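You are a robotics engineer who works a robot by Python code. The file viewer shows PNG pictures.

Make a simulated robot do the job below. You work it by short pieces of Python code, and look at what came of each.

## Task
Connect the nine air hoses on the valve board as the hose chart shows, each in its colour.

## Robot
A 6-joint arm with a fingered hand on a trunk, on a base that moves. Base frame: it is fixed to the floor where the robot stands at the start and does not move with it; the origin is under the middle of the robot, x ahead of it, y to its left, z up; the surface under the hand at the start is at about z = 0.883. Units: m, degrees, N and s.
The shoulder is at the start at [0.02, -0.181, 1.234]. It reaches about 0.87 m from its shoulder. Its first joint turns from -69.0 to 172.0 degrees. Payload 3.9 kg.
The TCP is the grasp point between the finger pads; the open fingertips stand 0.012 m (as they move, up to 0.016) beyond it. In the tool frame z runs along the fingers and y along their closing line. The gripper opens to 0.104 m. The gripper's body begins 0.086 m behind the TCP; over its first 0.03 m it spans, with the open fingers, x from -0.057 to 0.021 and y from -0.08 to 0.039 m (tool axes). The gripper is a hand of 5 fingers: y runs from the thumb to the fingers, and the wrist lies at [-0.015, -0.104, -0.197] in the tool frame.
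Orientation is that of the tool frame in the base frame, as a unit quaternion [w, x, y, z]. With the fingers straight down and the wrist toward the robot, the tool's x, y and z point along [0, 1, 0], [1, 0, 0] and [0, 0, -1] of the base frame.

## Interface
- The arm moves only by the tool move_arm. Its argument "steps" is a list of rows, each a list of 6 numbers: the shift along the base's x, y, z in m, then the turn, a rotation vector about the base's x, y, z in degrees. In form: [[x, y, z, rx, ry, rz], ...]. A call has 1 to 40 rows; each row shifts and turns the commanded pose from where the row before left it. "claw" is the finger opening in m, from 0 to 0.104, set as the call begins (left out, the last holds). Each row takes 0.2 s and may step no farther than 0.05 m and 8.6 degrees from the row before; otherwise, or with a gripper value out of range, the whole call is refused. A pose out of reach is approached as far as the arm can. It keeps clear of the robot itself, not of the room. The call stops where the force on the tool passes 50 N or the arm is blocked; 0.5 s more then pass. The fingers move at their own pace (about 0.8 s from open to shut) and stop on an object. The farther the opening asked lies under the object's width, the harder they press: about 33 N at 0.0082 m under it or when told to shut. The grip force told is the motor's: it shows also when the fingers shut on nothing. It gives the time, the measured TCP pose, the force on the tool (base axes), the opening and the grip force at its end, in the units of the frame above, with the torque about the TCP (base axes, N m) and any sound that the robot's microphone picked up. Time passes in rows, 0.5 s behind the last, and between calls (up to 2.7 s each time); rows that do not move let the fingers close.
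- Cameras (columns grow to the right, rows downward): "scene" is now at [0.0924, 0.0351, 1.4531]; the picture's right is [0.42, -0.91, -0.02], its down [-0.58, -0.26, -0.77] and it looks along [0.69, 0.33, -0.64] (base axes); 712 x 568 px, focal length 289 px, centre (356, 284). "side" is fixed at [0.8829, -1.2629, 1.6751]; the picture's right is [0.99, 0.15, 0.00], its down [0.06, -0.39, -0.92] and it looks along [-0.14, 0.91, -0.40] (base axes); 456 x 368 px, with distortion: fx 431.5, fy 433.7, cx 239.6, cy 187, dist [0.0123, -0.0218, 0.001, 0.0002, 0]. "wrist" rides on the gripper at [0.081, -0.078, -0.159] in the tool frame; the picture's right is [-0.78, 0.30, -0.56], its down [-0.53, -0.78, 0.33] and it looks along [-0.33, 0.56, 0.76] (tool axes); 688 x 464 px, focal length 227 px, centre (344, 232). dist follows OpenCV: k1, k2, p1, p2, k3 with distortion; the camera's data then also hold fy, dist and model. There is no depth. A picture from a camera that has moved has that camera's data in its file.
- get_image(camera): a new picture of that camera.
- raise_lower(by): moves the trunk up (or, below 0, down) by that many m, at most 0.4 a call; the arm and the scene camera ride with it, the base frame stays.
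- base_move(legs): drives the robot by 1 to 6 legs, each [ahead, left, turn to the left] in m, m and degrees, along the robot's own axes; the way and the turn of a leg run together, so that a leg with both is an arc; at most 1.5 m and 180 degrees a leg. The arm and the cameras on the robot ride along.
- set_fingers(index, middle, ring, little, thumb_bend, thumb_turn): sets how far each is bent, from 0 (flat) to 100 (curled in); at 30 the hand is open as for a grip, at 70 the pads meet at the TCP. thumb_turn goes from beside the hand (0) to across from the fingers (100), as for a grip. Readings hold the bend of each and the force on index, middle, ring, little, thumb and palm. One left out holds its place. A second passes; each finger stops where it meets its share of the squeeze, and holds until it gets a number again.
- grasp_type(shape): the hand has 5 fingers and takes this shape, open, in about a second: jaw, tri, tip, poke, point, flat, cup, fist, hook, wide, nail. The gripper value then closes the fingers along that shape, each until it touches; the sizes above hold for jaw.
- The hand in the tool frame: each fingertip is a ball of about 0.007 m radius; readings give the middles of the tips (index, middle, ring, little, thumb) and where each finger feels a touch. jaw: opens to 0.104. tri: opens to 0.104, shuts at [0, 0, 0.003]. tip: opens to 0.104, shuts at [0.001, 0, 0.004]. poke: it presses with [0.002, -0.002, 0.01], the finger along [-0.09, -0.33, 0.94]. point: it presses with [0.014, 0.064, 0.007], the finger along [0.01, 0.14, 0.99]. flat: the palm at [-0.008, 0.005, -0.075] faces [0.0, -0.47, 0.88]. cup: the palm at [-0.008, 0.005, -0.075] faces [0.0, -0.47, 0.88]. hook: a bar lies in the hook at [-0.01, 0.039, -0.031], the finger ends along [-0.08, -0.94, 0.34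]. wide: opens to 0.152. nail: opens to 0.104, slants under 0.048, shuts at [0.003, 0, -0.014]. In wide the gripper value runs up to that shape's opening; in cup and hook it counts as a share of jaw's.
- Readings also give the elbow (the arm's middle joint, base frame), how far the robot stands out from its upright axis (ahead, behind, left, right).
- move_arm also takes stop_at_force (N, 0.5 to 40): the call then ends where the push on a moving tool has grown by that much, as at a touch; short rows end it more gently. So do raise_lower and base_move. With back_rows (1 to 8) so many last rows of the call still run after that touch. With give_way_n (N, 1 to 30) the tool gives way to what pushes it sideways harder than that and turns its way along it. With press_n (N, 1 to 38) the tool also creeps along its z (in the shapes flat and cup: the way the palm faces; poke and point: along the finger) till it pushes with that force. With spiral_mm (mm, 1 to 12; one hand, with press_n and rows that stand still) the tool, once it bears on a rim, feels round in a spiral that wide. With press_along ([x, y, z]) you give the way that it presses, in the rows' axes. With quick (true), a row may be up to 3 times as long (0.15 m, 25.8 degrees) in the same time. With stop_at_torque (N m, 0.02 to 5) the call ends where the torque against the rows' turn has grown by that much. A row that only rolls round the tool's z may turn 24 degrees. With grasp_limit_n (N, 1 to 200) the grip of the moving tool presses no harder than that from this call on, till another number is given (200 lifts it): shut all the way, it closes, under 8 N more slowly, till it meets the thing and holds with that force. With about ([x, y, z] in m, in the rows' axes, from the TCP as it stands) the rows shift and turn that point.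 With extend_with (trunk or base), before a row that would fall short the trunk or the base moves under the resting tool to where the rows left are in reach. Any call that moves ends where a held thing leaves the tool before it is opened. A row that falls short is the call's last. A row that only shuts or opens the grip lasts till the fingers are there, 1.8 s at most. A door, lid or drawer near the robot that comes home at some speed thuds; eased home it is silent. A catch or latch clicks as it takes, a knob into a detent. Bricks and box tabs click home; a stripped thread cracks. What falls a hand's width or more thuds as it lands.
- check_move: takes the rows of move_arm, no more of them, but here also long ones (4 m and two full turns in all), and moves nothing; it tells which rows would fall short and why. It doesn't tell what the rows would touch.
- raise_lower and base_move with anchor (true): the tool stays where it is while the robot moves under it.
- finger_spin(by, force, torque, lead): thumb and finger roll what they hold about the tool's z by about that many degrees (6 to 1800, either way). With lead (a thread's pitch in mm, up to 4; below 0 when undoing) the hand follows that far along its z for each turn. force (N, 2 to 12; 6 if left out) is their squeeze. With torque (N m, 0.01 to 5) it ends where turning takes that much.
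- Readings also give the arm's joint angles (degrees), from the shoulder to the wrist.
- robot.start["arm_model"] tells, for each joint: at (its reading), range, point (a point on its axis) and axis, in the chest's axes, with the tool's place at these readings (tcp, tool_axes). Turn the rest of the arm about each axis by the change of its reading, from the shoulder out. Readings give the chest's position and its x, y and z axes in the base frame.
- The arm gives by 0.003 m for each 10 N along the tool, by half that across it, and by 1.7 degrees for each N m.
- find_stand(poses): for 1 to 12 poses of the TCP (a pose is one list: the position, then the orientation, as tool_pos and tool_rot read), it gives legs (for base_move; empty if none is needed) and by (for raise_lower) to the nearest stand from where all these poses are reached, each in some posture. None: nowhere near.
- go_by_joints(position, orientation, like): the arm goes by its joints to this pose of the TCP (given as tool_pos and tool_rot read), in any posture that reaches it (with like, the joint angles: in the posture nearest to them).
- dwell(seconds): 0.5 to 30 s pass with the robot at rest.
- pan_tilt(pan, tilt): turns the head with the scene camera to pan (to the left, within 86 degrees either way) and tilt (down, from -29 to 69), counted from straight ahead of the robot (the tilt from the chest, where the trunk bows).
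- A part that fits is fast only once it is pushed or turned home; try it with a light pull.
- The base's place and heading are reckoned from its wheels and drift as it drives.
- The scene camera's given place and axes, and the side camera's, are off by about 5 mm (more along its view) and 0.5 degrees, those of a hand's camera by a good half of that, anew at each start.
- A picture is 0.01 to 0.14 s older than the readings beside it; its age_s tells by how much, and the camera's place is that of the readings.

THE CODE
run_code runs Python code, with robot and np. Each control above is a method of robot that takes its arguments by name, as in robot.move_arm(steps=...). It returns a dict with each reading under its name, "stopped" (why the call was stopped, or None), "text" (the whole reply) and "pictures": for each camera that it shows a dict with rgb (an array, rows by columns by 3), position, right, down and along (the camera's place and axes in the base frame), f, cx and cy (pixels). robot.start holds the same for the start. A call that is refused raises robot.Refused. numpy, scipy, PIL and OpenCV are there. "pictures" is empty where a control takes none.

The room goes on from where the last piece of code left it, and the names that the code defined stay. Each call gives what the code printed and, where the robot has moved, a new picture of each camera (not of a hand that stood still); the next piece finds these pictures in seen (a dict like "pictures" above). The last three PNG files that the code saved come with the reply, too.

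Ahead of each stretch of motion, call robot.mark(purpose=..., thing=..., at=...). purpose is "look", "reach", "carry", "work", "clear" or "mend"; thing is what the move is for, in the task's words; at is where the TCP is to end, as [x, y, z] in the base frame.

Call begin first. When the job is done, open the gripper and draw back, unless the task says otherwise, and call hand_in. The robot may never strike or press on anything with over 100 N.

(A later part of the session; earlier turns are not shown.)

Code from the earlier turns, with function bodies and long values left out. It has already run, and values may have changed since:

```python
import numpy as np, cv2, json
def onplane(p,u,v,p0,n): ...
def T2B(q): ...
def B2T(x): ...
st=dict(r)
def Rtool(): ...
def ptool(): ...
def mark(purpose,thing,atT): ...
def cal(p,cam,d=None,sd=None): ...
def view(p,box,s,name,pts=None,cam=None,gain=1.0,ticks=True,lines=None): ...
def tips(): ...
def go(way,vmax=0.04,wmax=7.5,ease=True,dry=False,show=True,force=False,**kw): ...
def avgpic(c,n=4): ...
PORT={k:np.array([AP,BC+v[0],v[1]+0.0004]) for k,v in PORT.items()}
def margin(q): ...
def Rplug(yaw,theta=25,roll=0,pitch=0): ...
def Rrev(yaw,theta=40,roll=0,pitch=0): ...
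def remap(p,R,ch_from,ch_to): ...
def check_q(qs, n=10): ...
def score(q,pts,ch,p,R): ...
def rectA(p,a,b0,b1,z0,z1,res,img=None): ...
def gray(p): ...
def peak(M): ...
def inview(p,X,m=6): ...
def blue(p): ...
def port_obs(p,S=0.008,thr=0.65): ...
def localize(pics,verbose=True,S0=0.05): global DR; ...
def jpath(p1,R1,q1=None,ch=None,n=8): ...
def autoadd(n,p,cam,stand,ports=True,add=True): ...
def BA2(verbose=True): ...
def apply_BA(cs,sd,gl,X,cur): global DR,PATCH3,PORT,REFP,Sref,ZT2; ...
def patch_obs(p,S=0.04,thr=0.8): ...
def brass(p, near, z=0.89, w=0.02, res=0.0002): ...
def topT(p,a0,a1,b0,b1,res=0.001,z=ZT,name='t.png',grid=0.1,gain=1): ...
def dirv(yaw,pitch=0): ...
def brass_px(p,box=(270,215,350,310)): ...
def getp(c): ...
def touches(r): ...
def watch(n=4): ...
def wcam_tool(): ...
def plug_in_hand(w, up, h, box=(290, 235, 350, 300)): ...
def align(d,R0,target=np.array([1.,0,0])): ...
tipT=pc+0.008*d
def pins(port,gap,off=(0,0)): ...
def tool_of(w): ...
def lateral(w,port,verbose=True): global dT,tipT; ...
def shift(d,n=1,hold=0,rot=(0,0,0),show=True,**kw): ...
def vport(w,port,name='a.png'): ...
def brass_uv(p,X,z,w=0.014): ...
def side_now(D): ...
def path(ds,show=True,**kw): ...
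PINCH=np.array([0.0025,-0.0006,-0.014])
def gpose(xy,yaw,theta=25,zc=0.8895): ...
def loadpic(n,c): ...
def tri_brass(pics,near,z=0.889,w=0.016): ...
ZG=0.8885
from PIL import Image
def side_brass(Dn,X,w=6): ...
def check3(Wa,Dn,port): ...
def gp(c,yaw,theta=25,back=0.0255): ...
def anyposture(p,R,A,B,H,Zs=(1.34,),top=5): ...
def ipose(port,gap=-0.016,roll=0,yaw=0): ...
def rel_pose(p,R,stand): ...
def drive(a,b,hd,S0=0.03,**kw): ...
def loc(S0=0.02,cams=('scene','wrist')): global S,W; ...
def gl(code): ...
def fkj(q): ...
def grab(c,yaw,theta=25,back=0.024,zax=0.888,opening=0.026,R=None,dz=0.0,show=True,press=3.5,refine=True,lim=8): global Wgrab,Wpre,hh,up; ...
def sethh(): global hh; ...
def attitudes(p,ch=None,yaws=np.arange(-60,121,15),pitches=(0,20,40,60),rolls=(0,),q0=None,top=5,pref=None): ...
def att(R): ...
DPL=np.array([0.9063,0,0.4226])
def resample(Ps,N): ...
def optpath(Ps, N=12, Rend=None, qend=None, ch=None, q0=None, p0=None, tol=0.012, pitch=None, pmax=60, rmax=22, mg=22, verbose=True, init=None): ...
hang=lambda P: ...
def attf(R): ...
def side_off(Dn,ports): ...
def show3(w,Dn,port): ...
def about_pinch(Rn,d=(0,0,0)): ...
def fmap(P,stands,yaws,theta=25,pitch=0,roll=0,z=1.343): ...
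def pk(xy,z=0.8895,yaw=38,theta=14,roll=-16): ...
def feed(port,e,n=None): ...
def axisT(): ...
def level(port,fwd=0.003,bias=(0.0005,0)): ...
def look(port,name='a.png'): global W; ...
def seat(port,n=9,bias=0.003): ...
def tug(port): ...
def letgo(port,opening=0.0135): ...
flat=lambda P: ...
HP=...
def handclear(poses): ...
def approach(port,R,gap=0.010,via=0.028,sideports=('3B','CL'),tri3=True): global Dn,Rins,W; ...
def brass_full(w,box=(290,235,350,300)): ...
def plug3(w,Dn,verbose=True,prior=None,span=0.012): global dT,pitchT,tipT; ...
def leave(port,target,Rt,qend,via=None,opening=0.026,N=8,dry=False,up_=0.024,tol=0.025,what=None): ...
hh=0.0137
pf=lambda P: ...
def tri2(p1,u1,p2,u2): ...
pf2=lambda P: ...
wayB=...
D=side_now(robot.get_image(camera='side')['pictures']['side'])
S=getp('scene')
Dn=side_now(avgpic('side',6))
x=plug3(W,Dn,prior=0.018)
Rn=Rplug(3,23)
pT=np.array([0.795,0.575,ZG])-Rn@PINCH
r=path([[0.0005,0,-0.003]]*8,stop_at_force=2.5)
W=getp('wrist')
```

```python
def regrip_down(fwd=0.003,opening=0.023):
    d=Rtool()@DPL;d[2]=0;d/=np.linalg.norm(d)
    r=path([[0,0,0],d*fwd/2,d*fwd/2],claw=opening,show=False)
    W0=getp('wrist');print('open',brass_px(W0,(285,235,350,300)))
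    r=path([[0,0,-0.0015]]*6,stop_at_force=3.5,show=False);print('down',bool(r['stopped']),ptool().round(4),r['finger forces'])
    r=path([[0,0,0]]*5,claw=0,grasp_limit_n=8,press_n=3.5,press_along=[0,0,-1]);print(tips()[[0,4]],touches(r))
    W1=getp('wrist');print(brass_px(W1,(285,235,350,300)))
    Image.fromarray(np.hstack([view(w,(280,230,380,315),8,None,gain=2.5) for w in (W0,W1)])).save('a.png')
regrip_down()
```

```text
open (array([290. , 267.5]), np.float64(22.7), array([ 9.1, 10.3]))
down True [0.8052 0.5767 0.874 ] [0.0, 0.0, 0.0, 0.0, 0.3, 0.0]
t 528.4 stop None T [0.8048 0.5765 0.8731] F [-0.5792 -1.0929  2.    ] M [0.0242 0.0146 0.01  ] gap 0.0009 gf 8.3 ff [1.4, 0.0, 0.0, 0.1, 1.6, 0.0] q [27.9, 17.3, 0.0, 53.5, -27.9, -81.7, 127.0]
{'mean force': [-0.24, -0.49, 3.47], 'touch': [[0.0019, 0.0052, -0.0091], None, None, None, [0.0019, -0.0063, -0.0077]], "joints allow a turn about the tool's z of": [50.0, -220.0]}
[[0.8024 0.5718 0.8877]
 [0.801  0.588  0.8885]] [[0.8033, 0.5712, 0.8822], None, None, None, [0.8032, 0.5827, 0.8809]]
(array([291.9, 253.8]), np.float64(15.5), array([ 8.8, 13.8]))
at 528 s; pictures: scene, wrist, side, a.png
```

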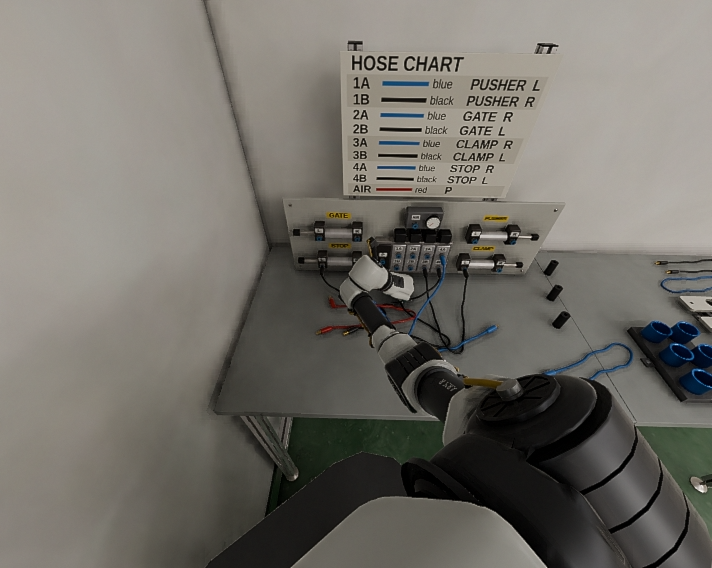

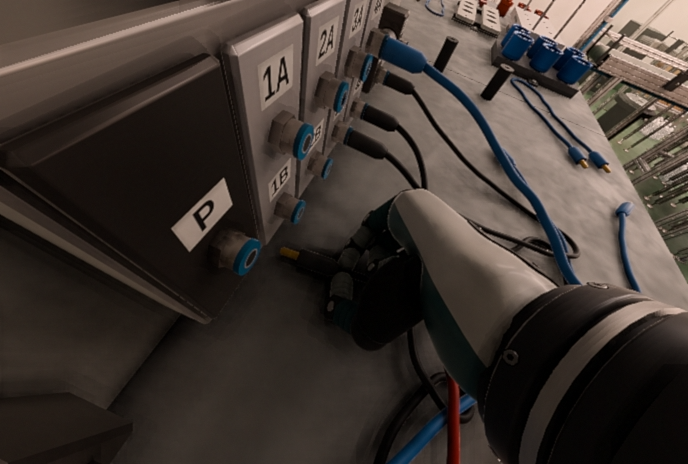

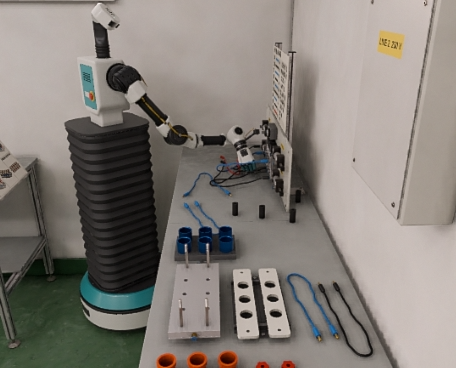

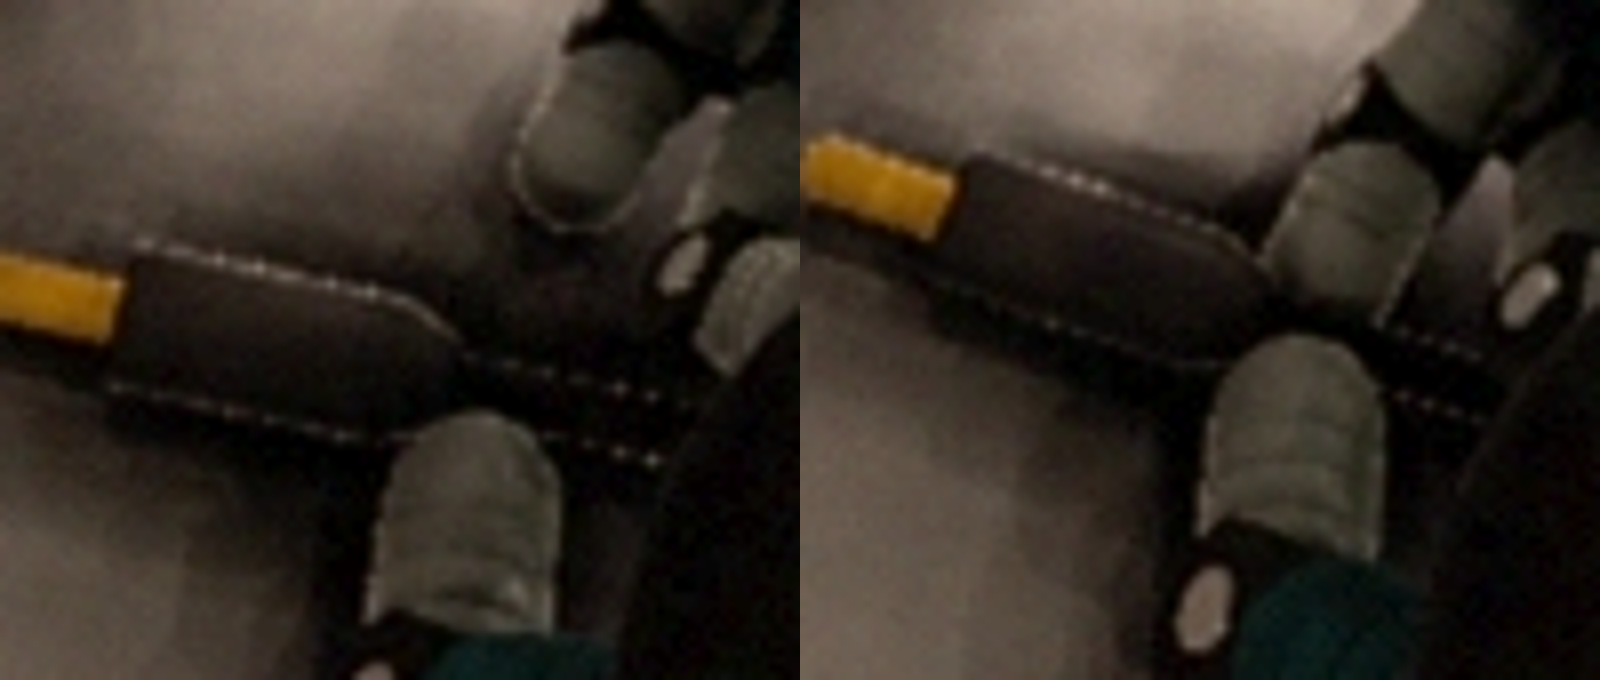

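```python
W=getp('wrist');c,ang,sz=brass(W,(0.848,0.578),z=0.887,w=0.016);print(c,ang,sz)
r=path([[0,0,0.002],[0,0,0.003]],claw=0.024,show=False)
yaw=ang if ang<90 else ang-180
Rn=Rplug(np.clip(yaw,0,8),24);pT=np.r_[c-dirv(yaw)[:2]*0.026,ZG+0.005]-Rn@PINCH;print(pT,ptool())
go([(pT,Rn)],vmax=0.008)
W=getp('wrist');c2,ang2,sz=brass(W,c,z=0.887,w=0.016);print(c2,ang2,sz,ptool()+Rtool()@PINCH);view(W,(270,225,380,315),8,'a.png',gain=3)
```

```text
[0.8482 0.5831] 10.335107557526271 [0.0076 0.0149]
[0.8261 0.5783 0.8797] [0.8044 0.5755 0.8763]
rows 5 err 0.0 qmin [ 28.  18.  50. -28. -81. 124.] qmax [ 30.  18.  53. -28. -76. 127.] qend [ 30.  18.  50. -28. -76. 124.] step 2.0 elbow minz 1.078 wrist max a,b 0.719 0.675
    hand a<=0.834 (end 0.834) z>=0.888 b<=0.636 | cam a<=0.839
t 531.1 stop None T [0.8257 0.5793 0.8807] F [-0.0491  0.2182  0.6   ] M [ 0.0097 -0.0024  0.    ] gap 0.0252 gf 0.0 ff [0.1, 0.1, 0.0, 0.0, 0.2, 0.0] q [29.1, 18.3, 0.0, 52.1, -27.8, -77.0, 123.4]
{"joints allow a turn about the tool's z of": [40.0, -190.0]}
[0.853  0.5933] 96.42532610020456 [0.0056 0.0072] [0.8222 0.5794 0.8945]
at 531 s; pictures: scene, wrist, side, a.png
```

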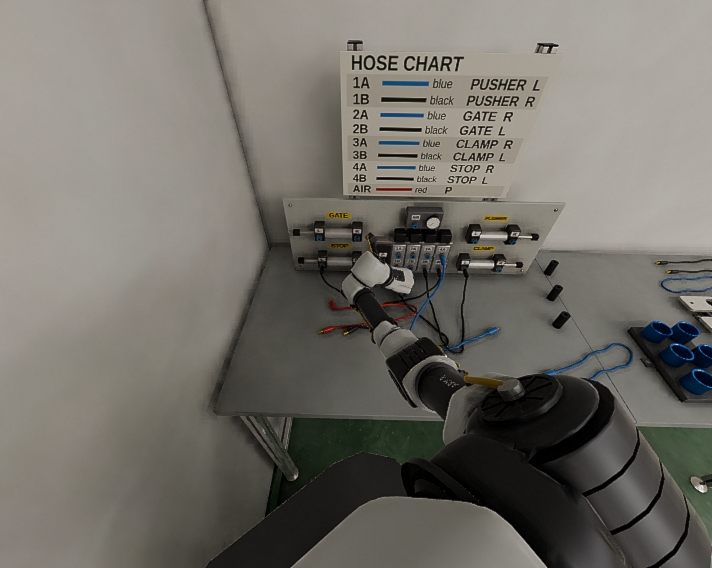

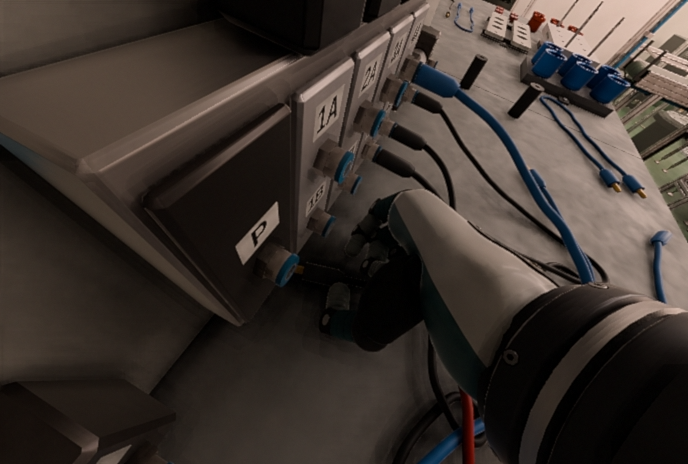

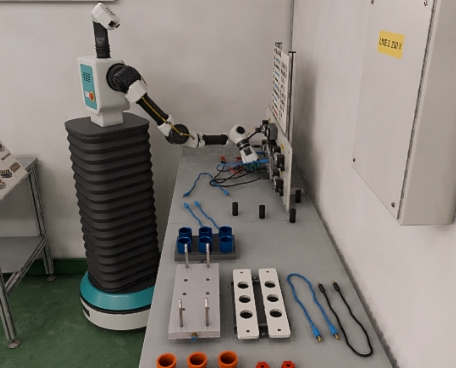

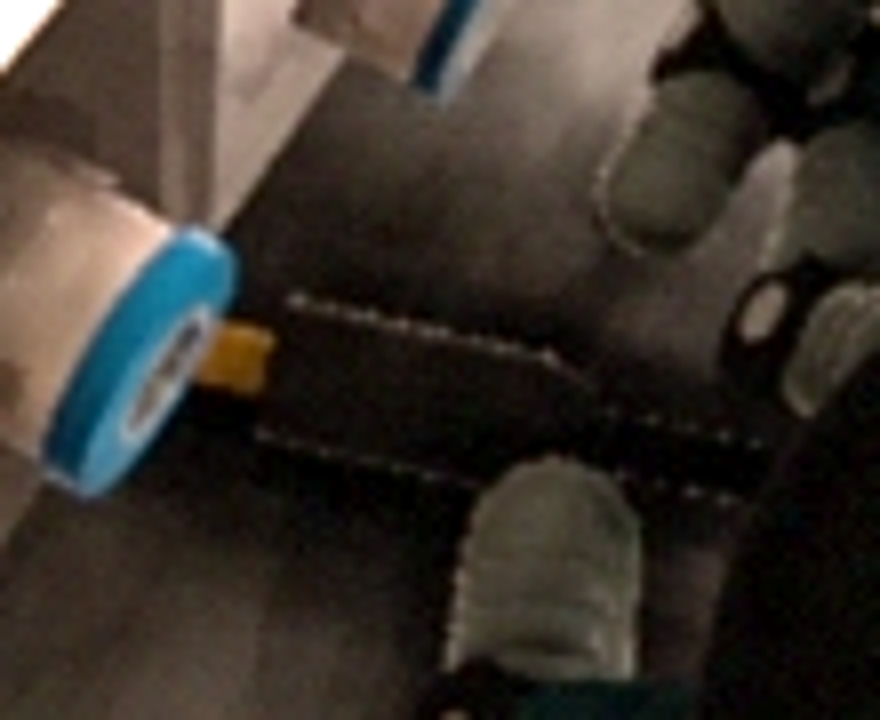

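```python
W=getp('wrist');view(W,(270,225,380,315),8,'a.png',gain=3)
def onz(p,u,v,z=0.887): return B2T(onplane(p,u,v,T2B([0,0,z]),np.array([0,0,1.])))
f_=onz(W,304.1,270.8);r_=onz(W,345,280);d=(f_-r_);print(f_,r_,np.linalg.norm(d),np.degrees(np.arctan2(d[1],d[0])))
yaw=np.degrees(np.arctan2(d[1],d[0]));Rn=Rplug(13,24);pT=np.r_[f_[:2]-dirv(yaw)[:2]*0.0165,ZG+0.002]-Rn@PINCH;print(pT)
P=pT+HP@Rn.T;m=P[:,2]>0.912;print('front above the block bottom',P[m,0].max(),P[m][np.argmax(P[m,0])],handclear([(pT,Rn)])[0])
print(brass_px(W,(285,235,350,300)))
```

```text
[0.8498 0.5924 0.887 ] [0.8174 0.5826 0.887 ] 0.03375696558581435 16.845438489526202
[0.8374 0.5878 0.8767]
front above the block bottom 0.8437500844755381 [0.8438 0.5431 0.9297] hand a<=0.847 (end 0.847) z>=0.887 b<=0.644 | cam a<=0.843
(array([300. , 269.7]), np.float64(116.3), array([6.8, 8.5]))
at 531 s; pictures: a.png
```

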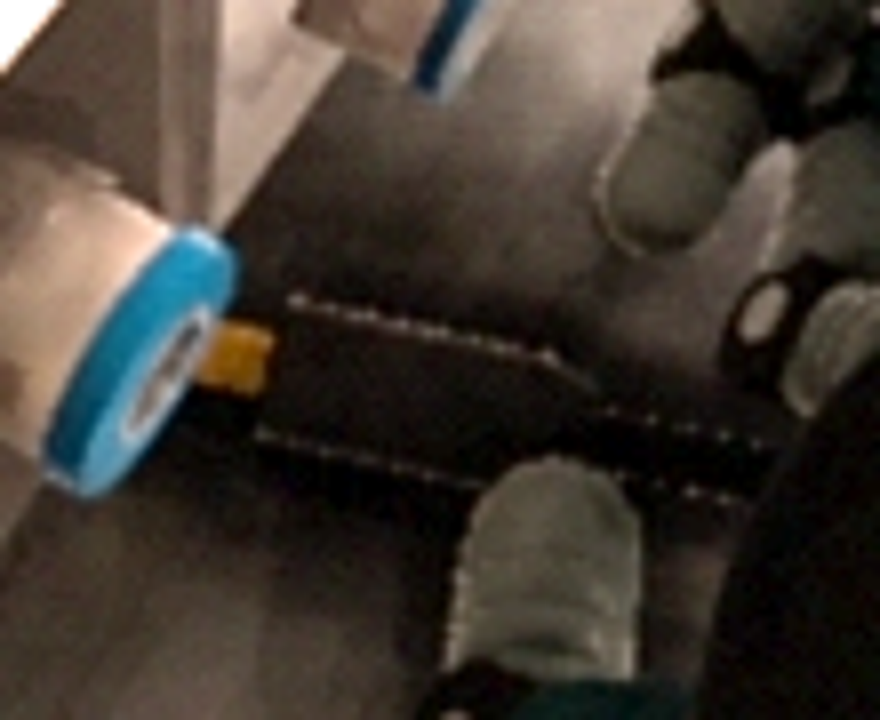

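```python
Rn=Rplug(9,25.5);pT=np.r_[f_[:2]-dirv(yaw)[:2]*0.0172,ZG+0.004]-Rn@PINCH
P=pT+HP@Rn.T;m=P[:,2]>0.912;print(P[m,0].max())
r=go([(pT,Rn)],vmax=0.004,ease=False,stop_at_force=3)
W0=getp('wrist');print(brass_px(W0,(285,235,350,300)),ptool()+Rtool()@PINCH)
view(W0,(270,225,380,315),8,'a.png',gain=3)
```

```text
0.8389362039143132
rows 4 err 0.0 qmin [ 30.  18.  46. -30. -75. 124.] qmax [ 32.  18.  49. -28. -72. 125.] qend [ 32.  18.  46. -30. -72. 125.] step 1.0 elbow minz 1.085 wrist max a,b 0.724 0.675
    hand a<=0.845 (end 0.845) z>=0.888 b<=0.645 | cam a<=0.844
t 532.4 stop None T [0.8373 0.5869 0.8799] F [-0.0698 -1.1159  0.2   ] M [ 0.029  0.034 -0.01 ] gap 0.0252 gf 0.0 ff [0.0, 0.0, 0.1, 0.1, 0.2, 0.0] q [31.7, 17.6, 0.0, 47.2, -29.7, -73.4, 125.0]
{"joints allow a turn about the tool's z of": [30.0, -100.0]}
(array([291. , 235.8]), np.float64(45.0), array([0. , 0.9])) [0.8335 0.587  0.8936]
at 533 s; pictures: scene, wrist, side, a.png
```

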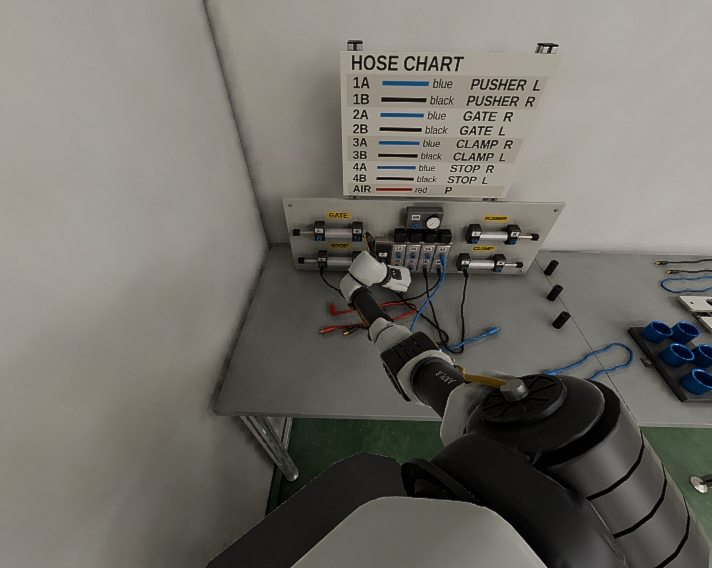

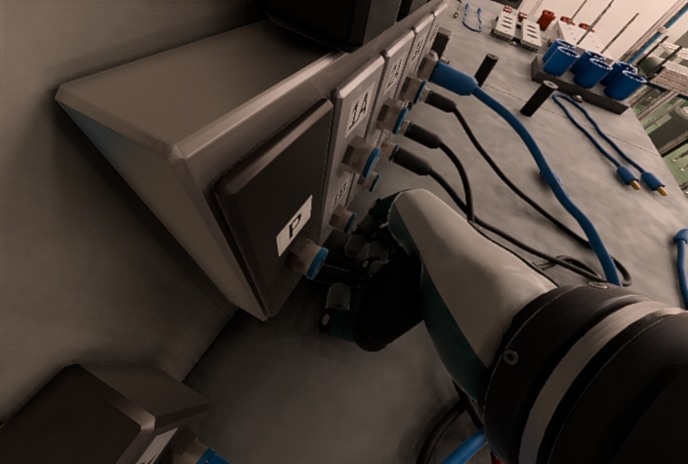

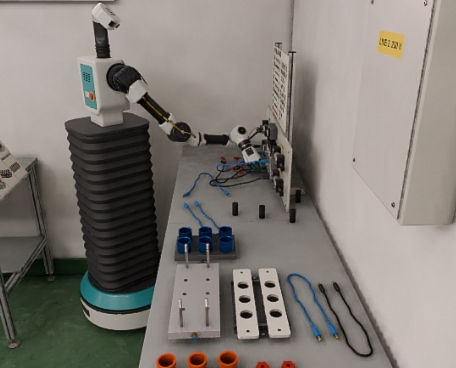

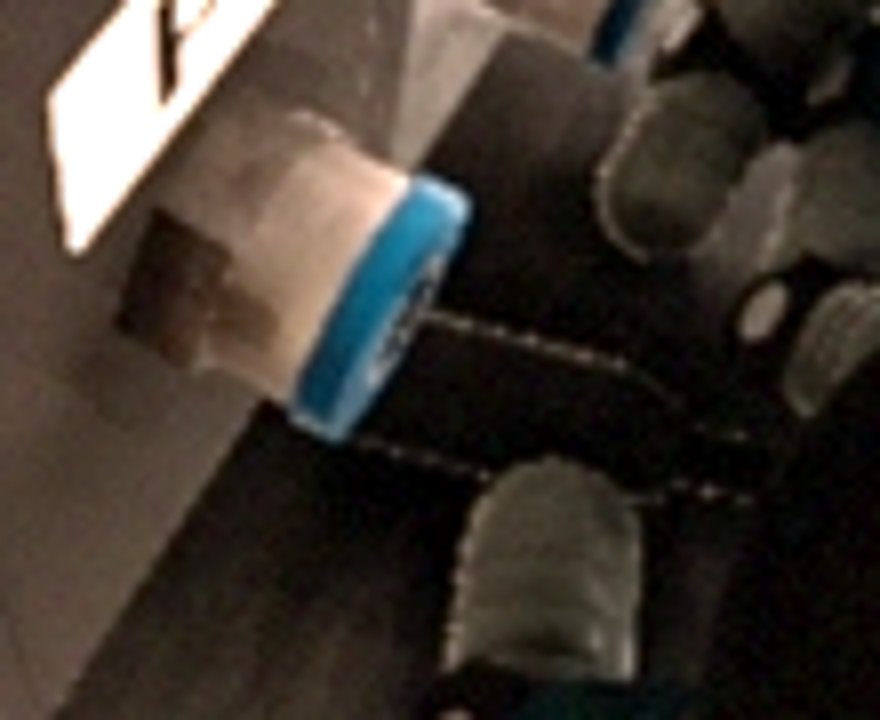

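```python
r=path([[0.0005,0.0003,-0.0018]]*4+[[0,0,-0.0015]]*2,stop_at_force=3.5)
r=path([[0,0,0]]*5,claw=0,grasp_limit_n=8,press_n=3.5,press_along=[0,0,-1]);print(tips()[[0,4]],touches(r))
W1=getp('wrist');view(W1,(270,225,380,315),8,'a.png',gain=3)
```

```text
t 534.3 stop stopped in row 6: the force on the tool changed by as much as was asked; the commanded pose now lies on the row's line, as far along as the tool got T [0.8416 0.5886 0.875 ] F [-0.2422 -0.1462  0.9   ] M [0.029 0.034 0.02 ] gap 0.0242 gf 0.0 ff [0.0, 0.1, 0.0, 0.0, 0.3, 0.1] q [32.8, 17.4, 0.0, 44.5, -30.3, -71.9, 125.7]
{"joints allow a turn about the tool's z of": [30.0, -90.0], 'stopped in row 6': "the force on the tool changed by as much as was asked; the commanded pose now lies on the row's line, as far along as the tool got"}
t 537.2 stop None T [0.8408 0.5883 0.875 ] F [-0.1472  0.6545  3.7   ] M [-0.0097  0.0024  0.02  ] gap 0.0037 gf 8.4 ff [13.4, 0.1, 0.1, 0.1, 13.4, 0.1] q [32.7, 17.4, 0.0, 44.6, -30.4, -71.9, 125.8]
{'mean force': [-0.94, 0.47, 4.09], 'touch': [[0.0038, 0.0036, -0.0106], None, None, None, [0.0042, -0.0085, -0.0148]], "joints allow a turn about the tool's z of": [30.0, -90.0]}
[[0.8412 0.5804 0.8875]
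 [0.8358 0.6018 0.8896]] [[0.8403, 0.5846, 0.8862], None, None, None, [0.837, 0.5964, 0.8901]]
at 537 s; pictures: scene, wrist, side, a.png
```

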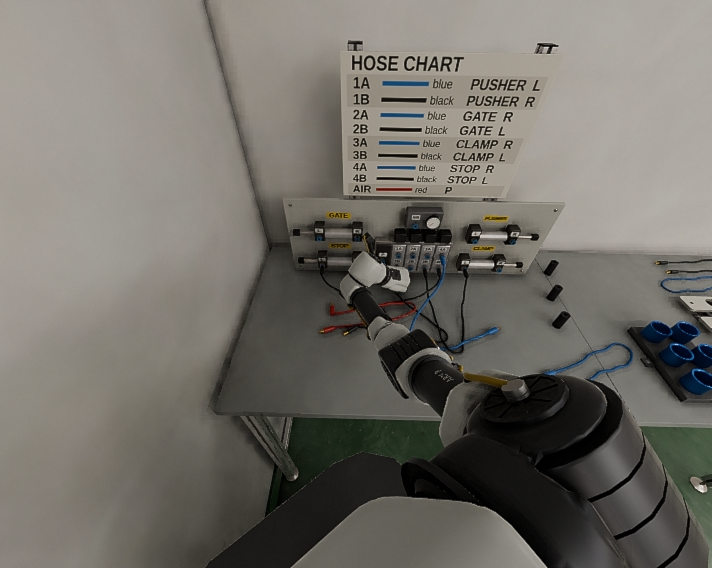

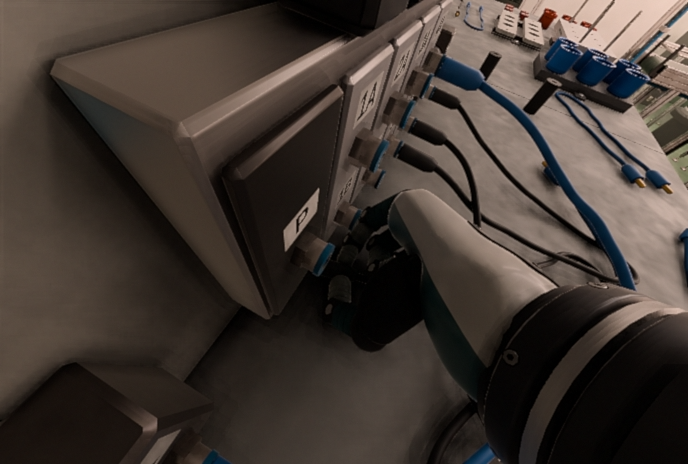

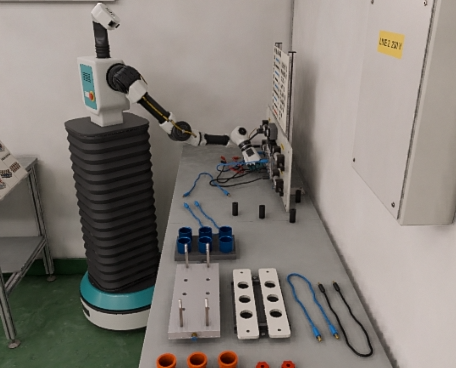

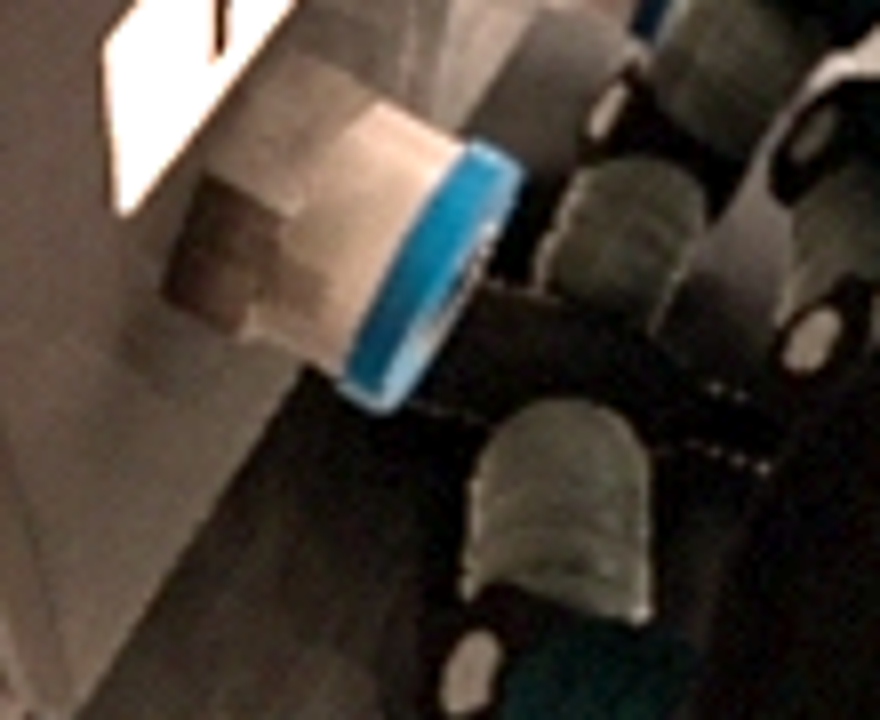

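```python
sethh();tipT=axisT()+DPL*0.039
Rins=Rplug(-4,roll=3)
mark('carry','black hose to 2B',pins('2B',-0.016))
p0=ptool()
go([(p0+[-0.018,-0.005,0.003],Rtool(),0.012),(p0+[-0.048,-0.014,0.010],Rplug(5)),(pins('2B',0.022,(0.008,-0.012)),Rplug(-1,roll=2)),(pins('2B',0.016),Rins)],vmax=0.018)
W=cal(avgpic('wrist',2),'wrist');Dn=side_now(avgpic('side',10));sethh();print(hh)
e0=lateral(W,'2B');x=plug3(W,Dn,prior=0.002);e=x-PORT['2B'];print(e*1000,side_off(Dn,('3B','CL')));show3(W,Dn,'2B')
```

```text
rows 9 err 0.0 qmin [ 22.  18.  44. -30. -93. 125.] qmax [ 33.  23.  69. -20. -72. 129.] qend [ 23.  23.  68. -20. -93. 129.] step 5.0 elbow minz 1.064 wrist max a,b 0.724 0.676
    hand a<=0.845 (end 0.799) z>=0.885 b<=0.645 | cam a<=0.845
t 539.4 stop None T [0.7912 0.5398 0.9235] F [ 0.2203 -0.7755 -0.1   ] M [0.0121 0.0073 0.    ] gap 0.0038 gf 3.8 ff [8.2, 0.0, 0.0, 0.1, 8.8, 0.0] q [22.8, 23.0, 0.0, 69.4, -20.0, -93.8, 128.9]
{'touch': [[0.0036, 0.0044, -0.0114], None, None, None, [0.0038, -0.0086, -0.014]], "joints allow a turn about the tool's z of": [50.0, -130.0]}
0.013065630267056722
tip-port mm [-15.8   4.4  -1.6] yaw,pitch [-2. -0.] tipT [ 0.037  -0.0051  0.0029] [ 6.2 19. ]
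brass(tool) [ 0.0288 -0.0039  0.0012] L 0.0288 q 37.5 in-hand pitch -3.2 world yaw,pitch [-1.9 -3.2]
[-16.4639   3.6382  -3.9851] [0.4  0.28]
at 539 s; pictures: scene, wrist, side, a.png
```

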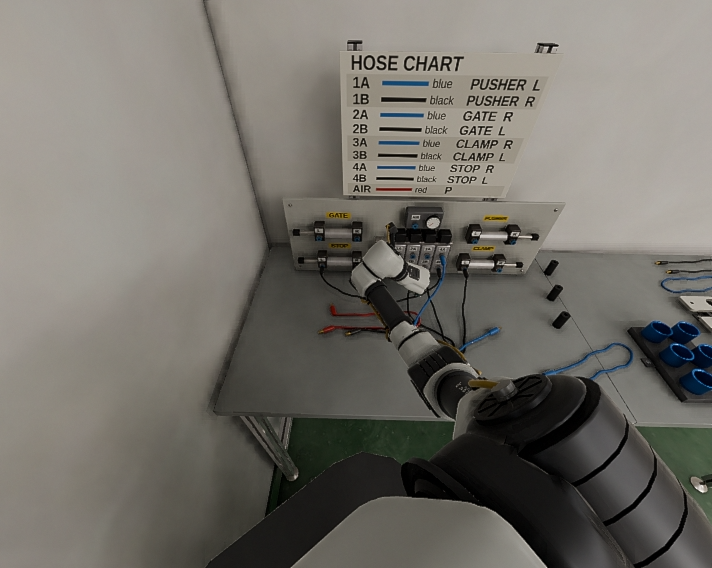

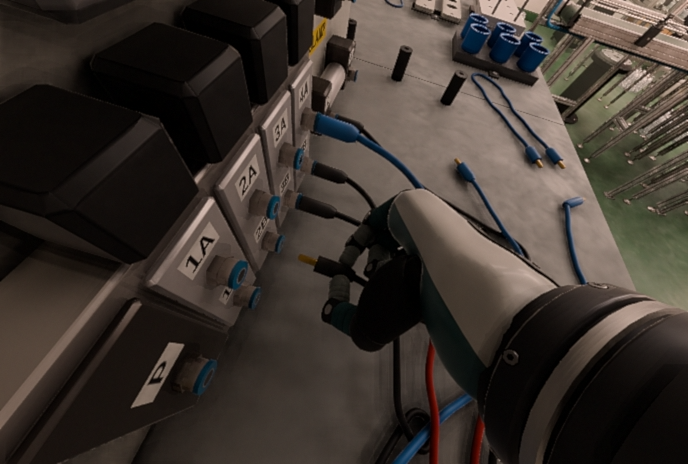

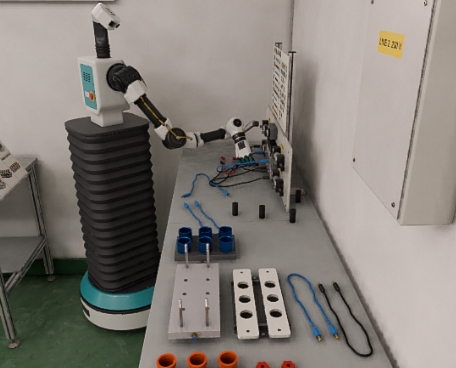

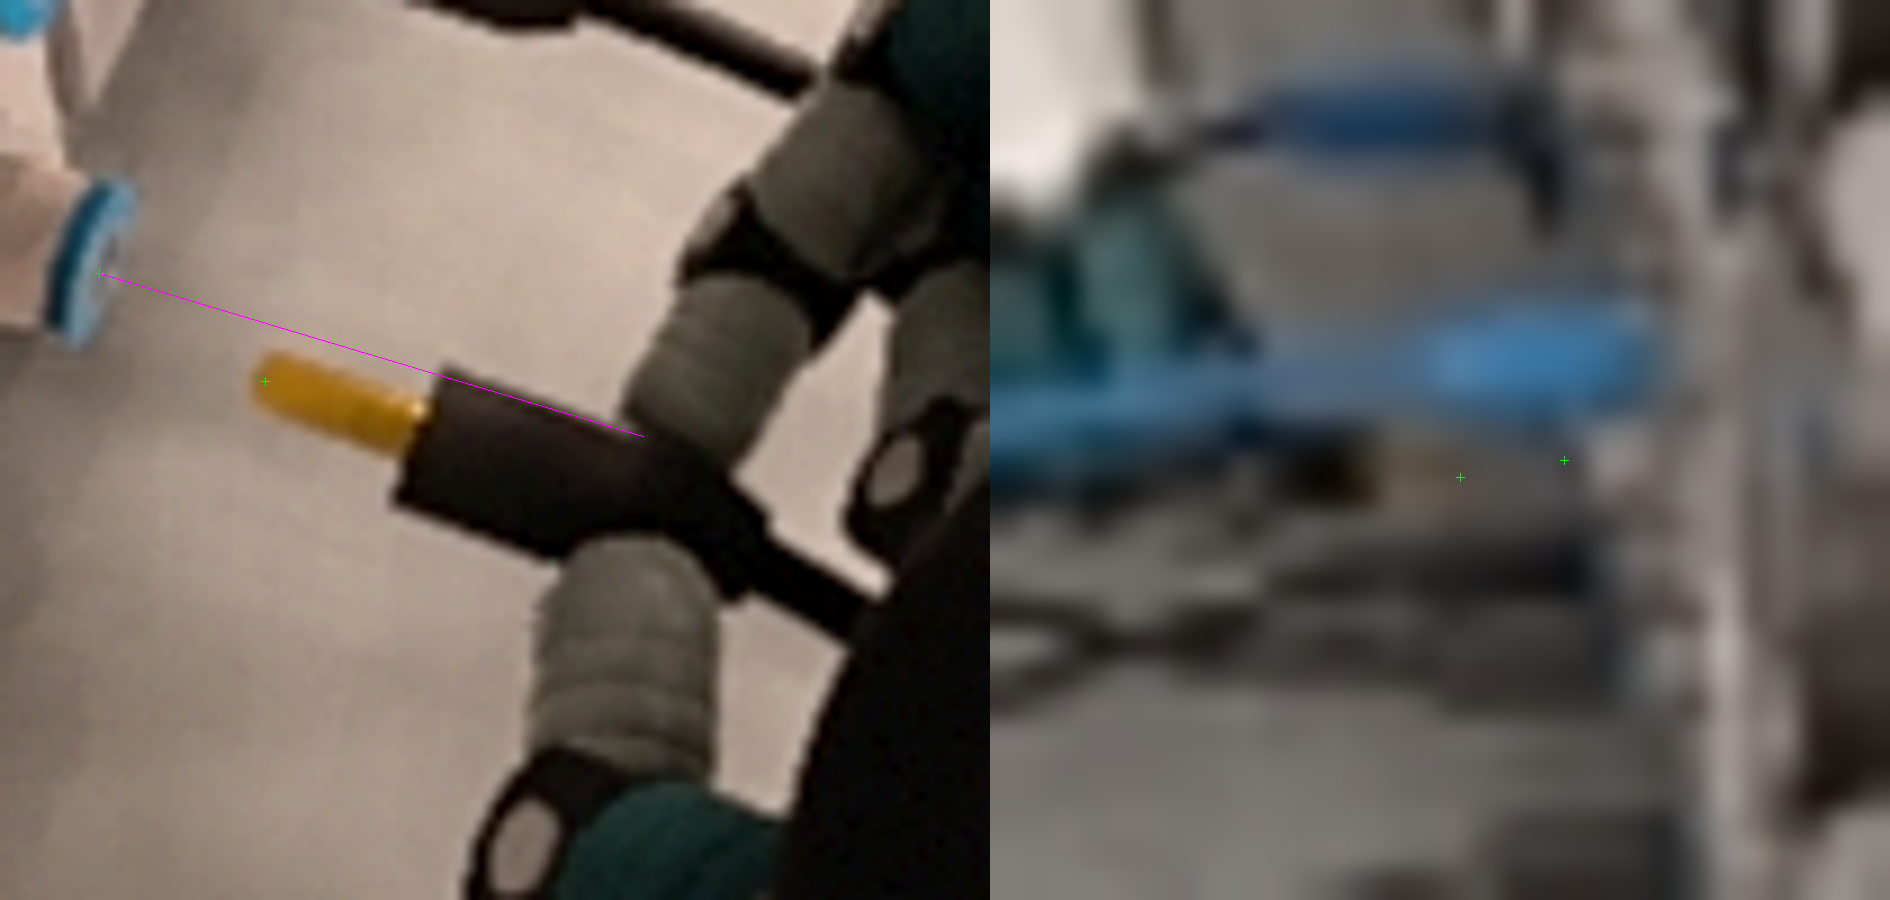

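```python
e=np.array([-0.016,0.0042,-0.002]);tipT=Rtool().T@(PORT['2B']+e-ptool())
mark('work','black hose plug into 2B',pins('2B',-0.016))
r=path([[0.003,-e[1]/2,-e[2]/2]]*2+[[0.003,0,0]],show=False)
W=cal(avgpic('wrist',2),'wrist');Dn=side_now(avgpic('side',10));e=lateral(W,'2B');show3(W,Dn,'2B')
```

```text
tip-port mm [-8.1  0.5  0.1] yaw,pitch [-2.2  0.1] tipT [ 0.0368 -0.0052  0.0028] [ 6.2 19. ]
at 540 s; pictures: scene, wrist, side, a.png
```

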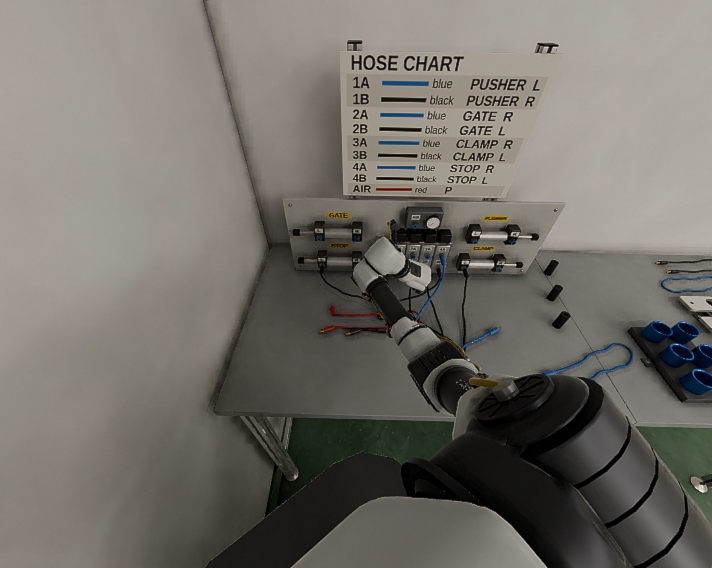

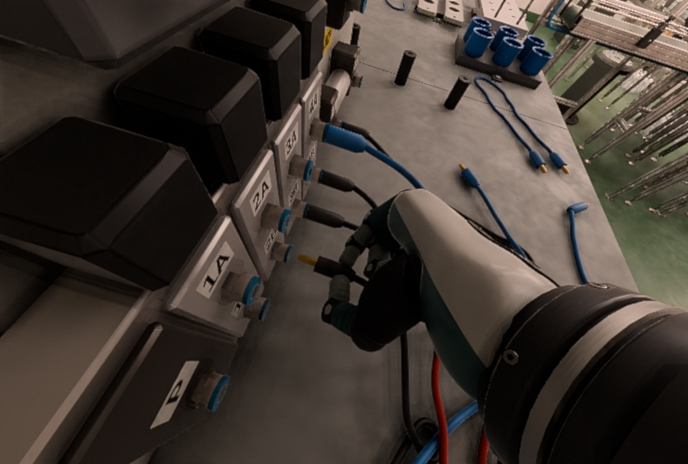

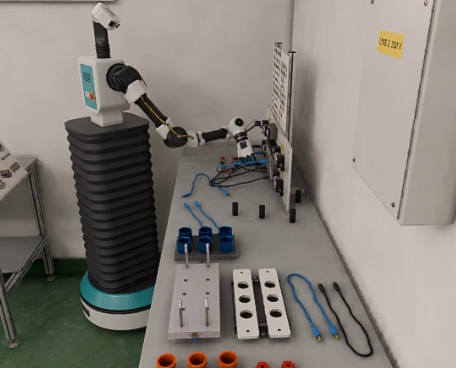

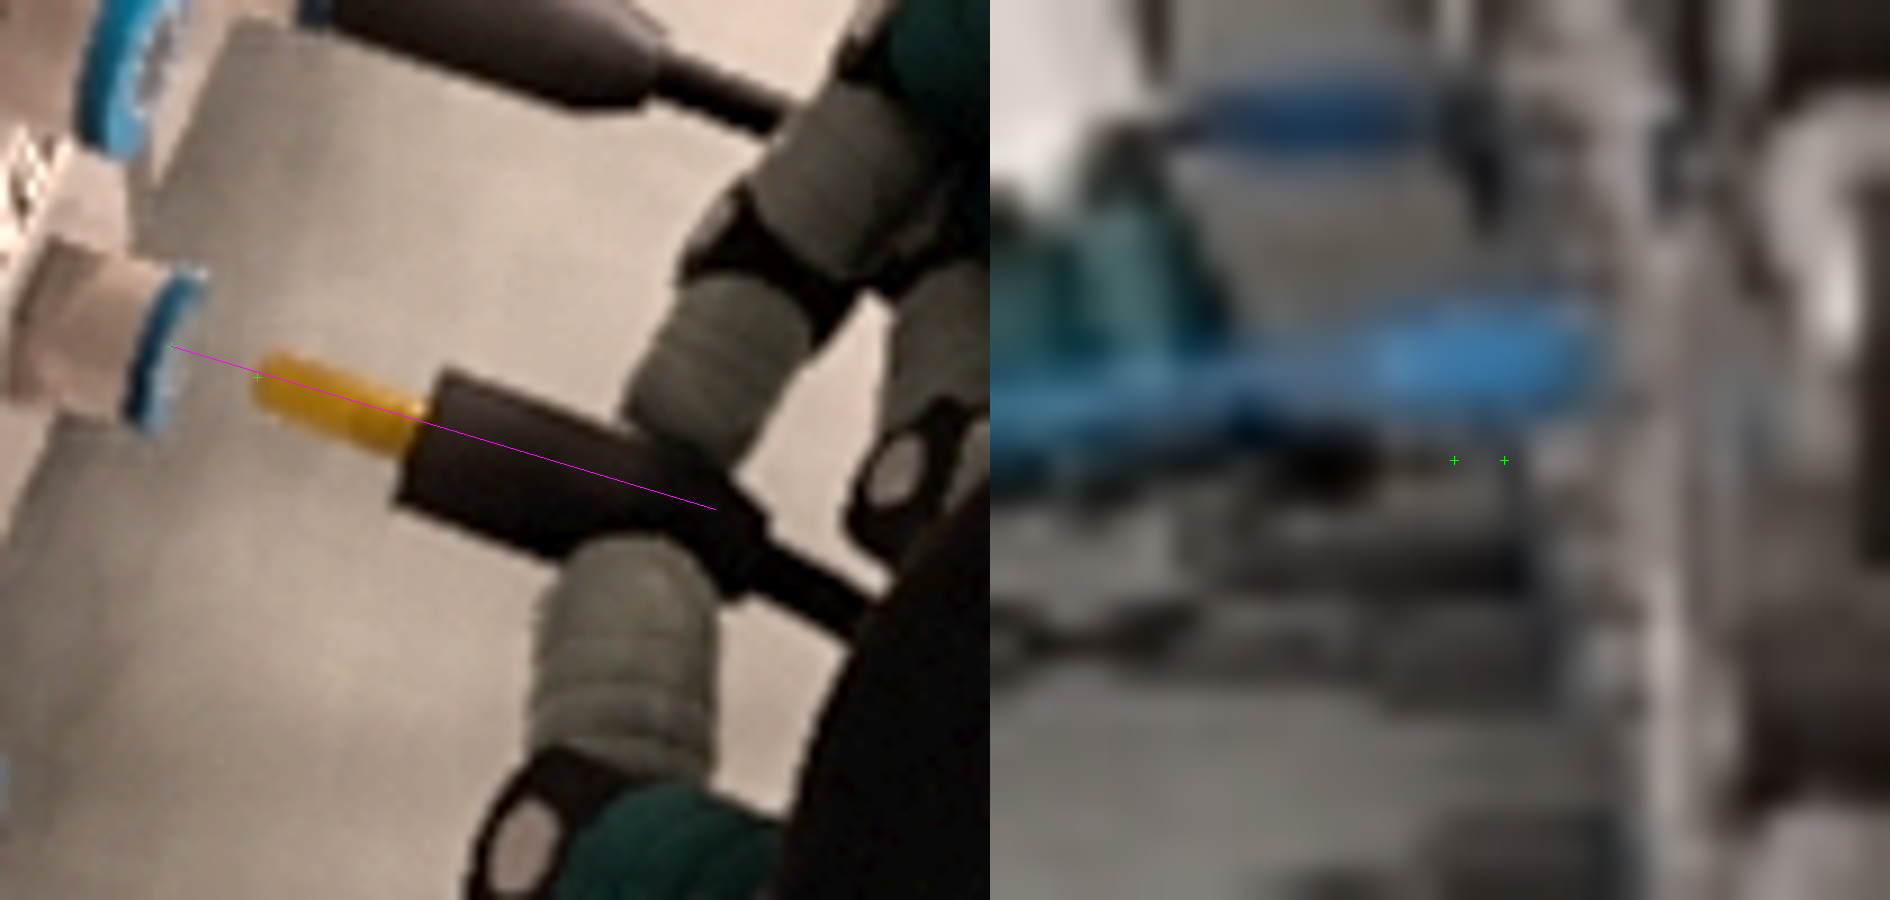

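```python
x=feed('2B',e,n=11);look('2B');print(st['finger forces'],st.get('touch'))
```

```text
feed: stop True tip-port [4.  0.1 1.6] F [-0.2  0.8  0. ]
brass (array([310.6, 262.3]), np.float64(15.2), array([ 6.1, 12.3]))
[9.4, 0.1, 0.1, 0.1, 9.1, 0.0] [[0.0044, 0.0047, -0.0116], None, None, None, [0.0039, -0.0094, -0.014]]
at 543 s; pictures: scene, wrist, side, a.png
```

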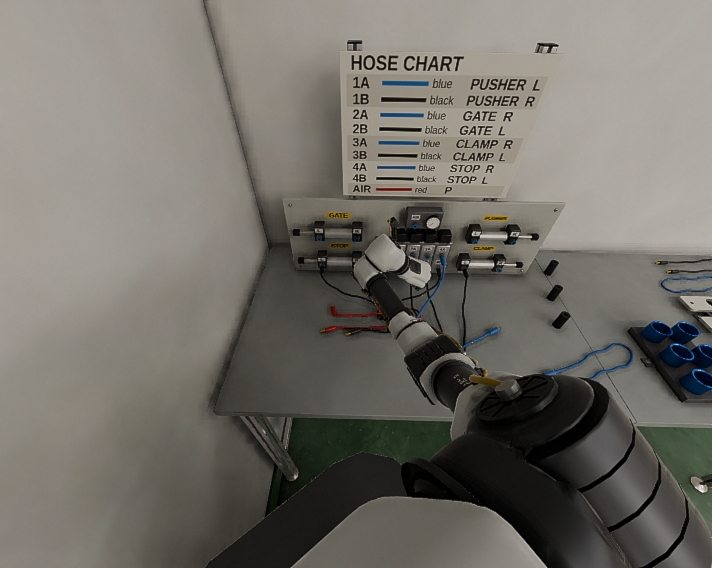

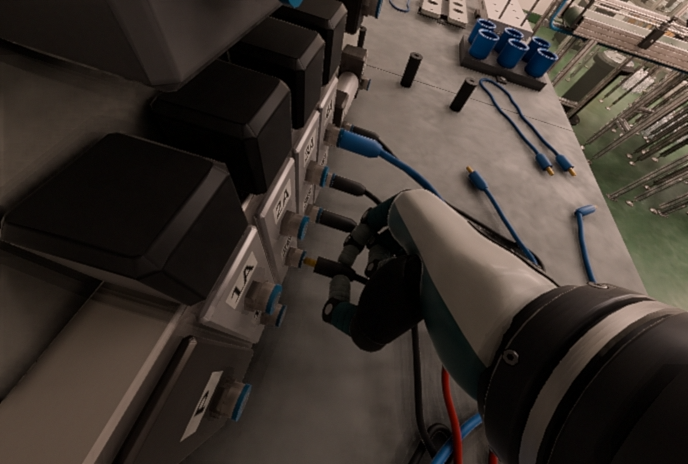

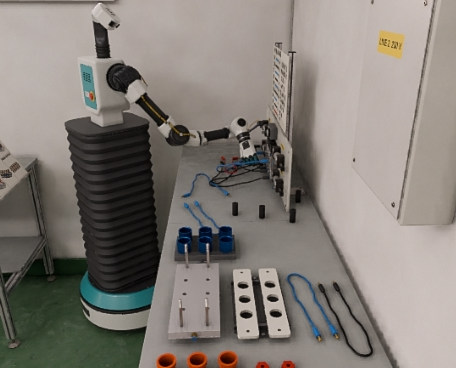

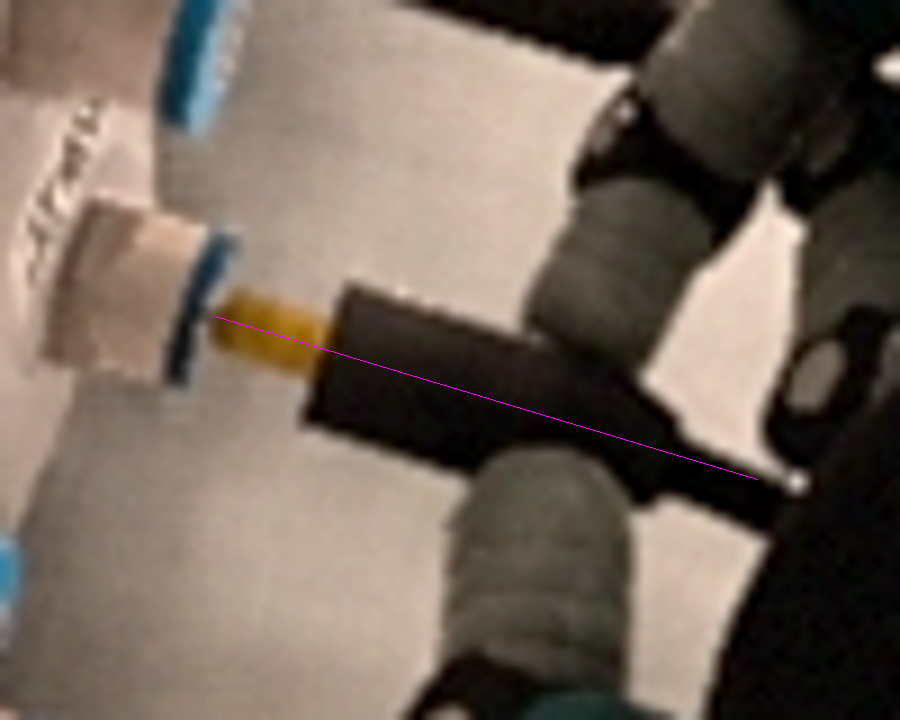

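```python
s=seat('2B',n=10);print(s,(ptool()+Rtool()@axisT()-PORT['2B'])*1000)
```

```text
grip [12.5, 0.0, 0.0, 0.0, 13.6, 0.0] [[0.0029, 0.0038, -0.0125], None, None, None, [0.0038, -0.0087, -0.0135]] [ 0.8 -0.4 -0.6]
t 547.1 stop None T [0.8252 0.5339 0.9262] F [-18.5256  -1.6011   1.5   ] M [ 0.0637 -0.2424 -0.03  ] gap 0.0028 gf 21.6 ff [25.5, 0.0, 0.0, 0.1, 23.3, 0.0] q [30.8, 23.5, 0.0, 56.3, -21.0, -87.7, 128.0]
{'touch': [[0.0028, 0.0044, -0.0124], None, None, None, [0.0018, -0.0071, -0.0117]], "joints allow a turn about the tool's z of": [50.0, -220.0], 'heard': 'snap'}
brass None
True [-22.0176  -1.3822   0.0374]
at 547 s; pictures: scene, wrist, side, a.png
```

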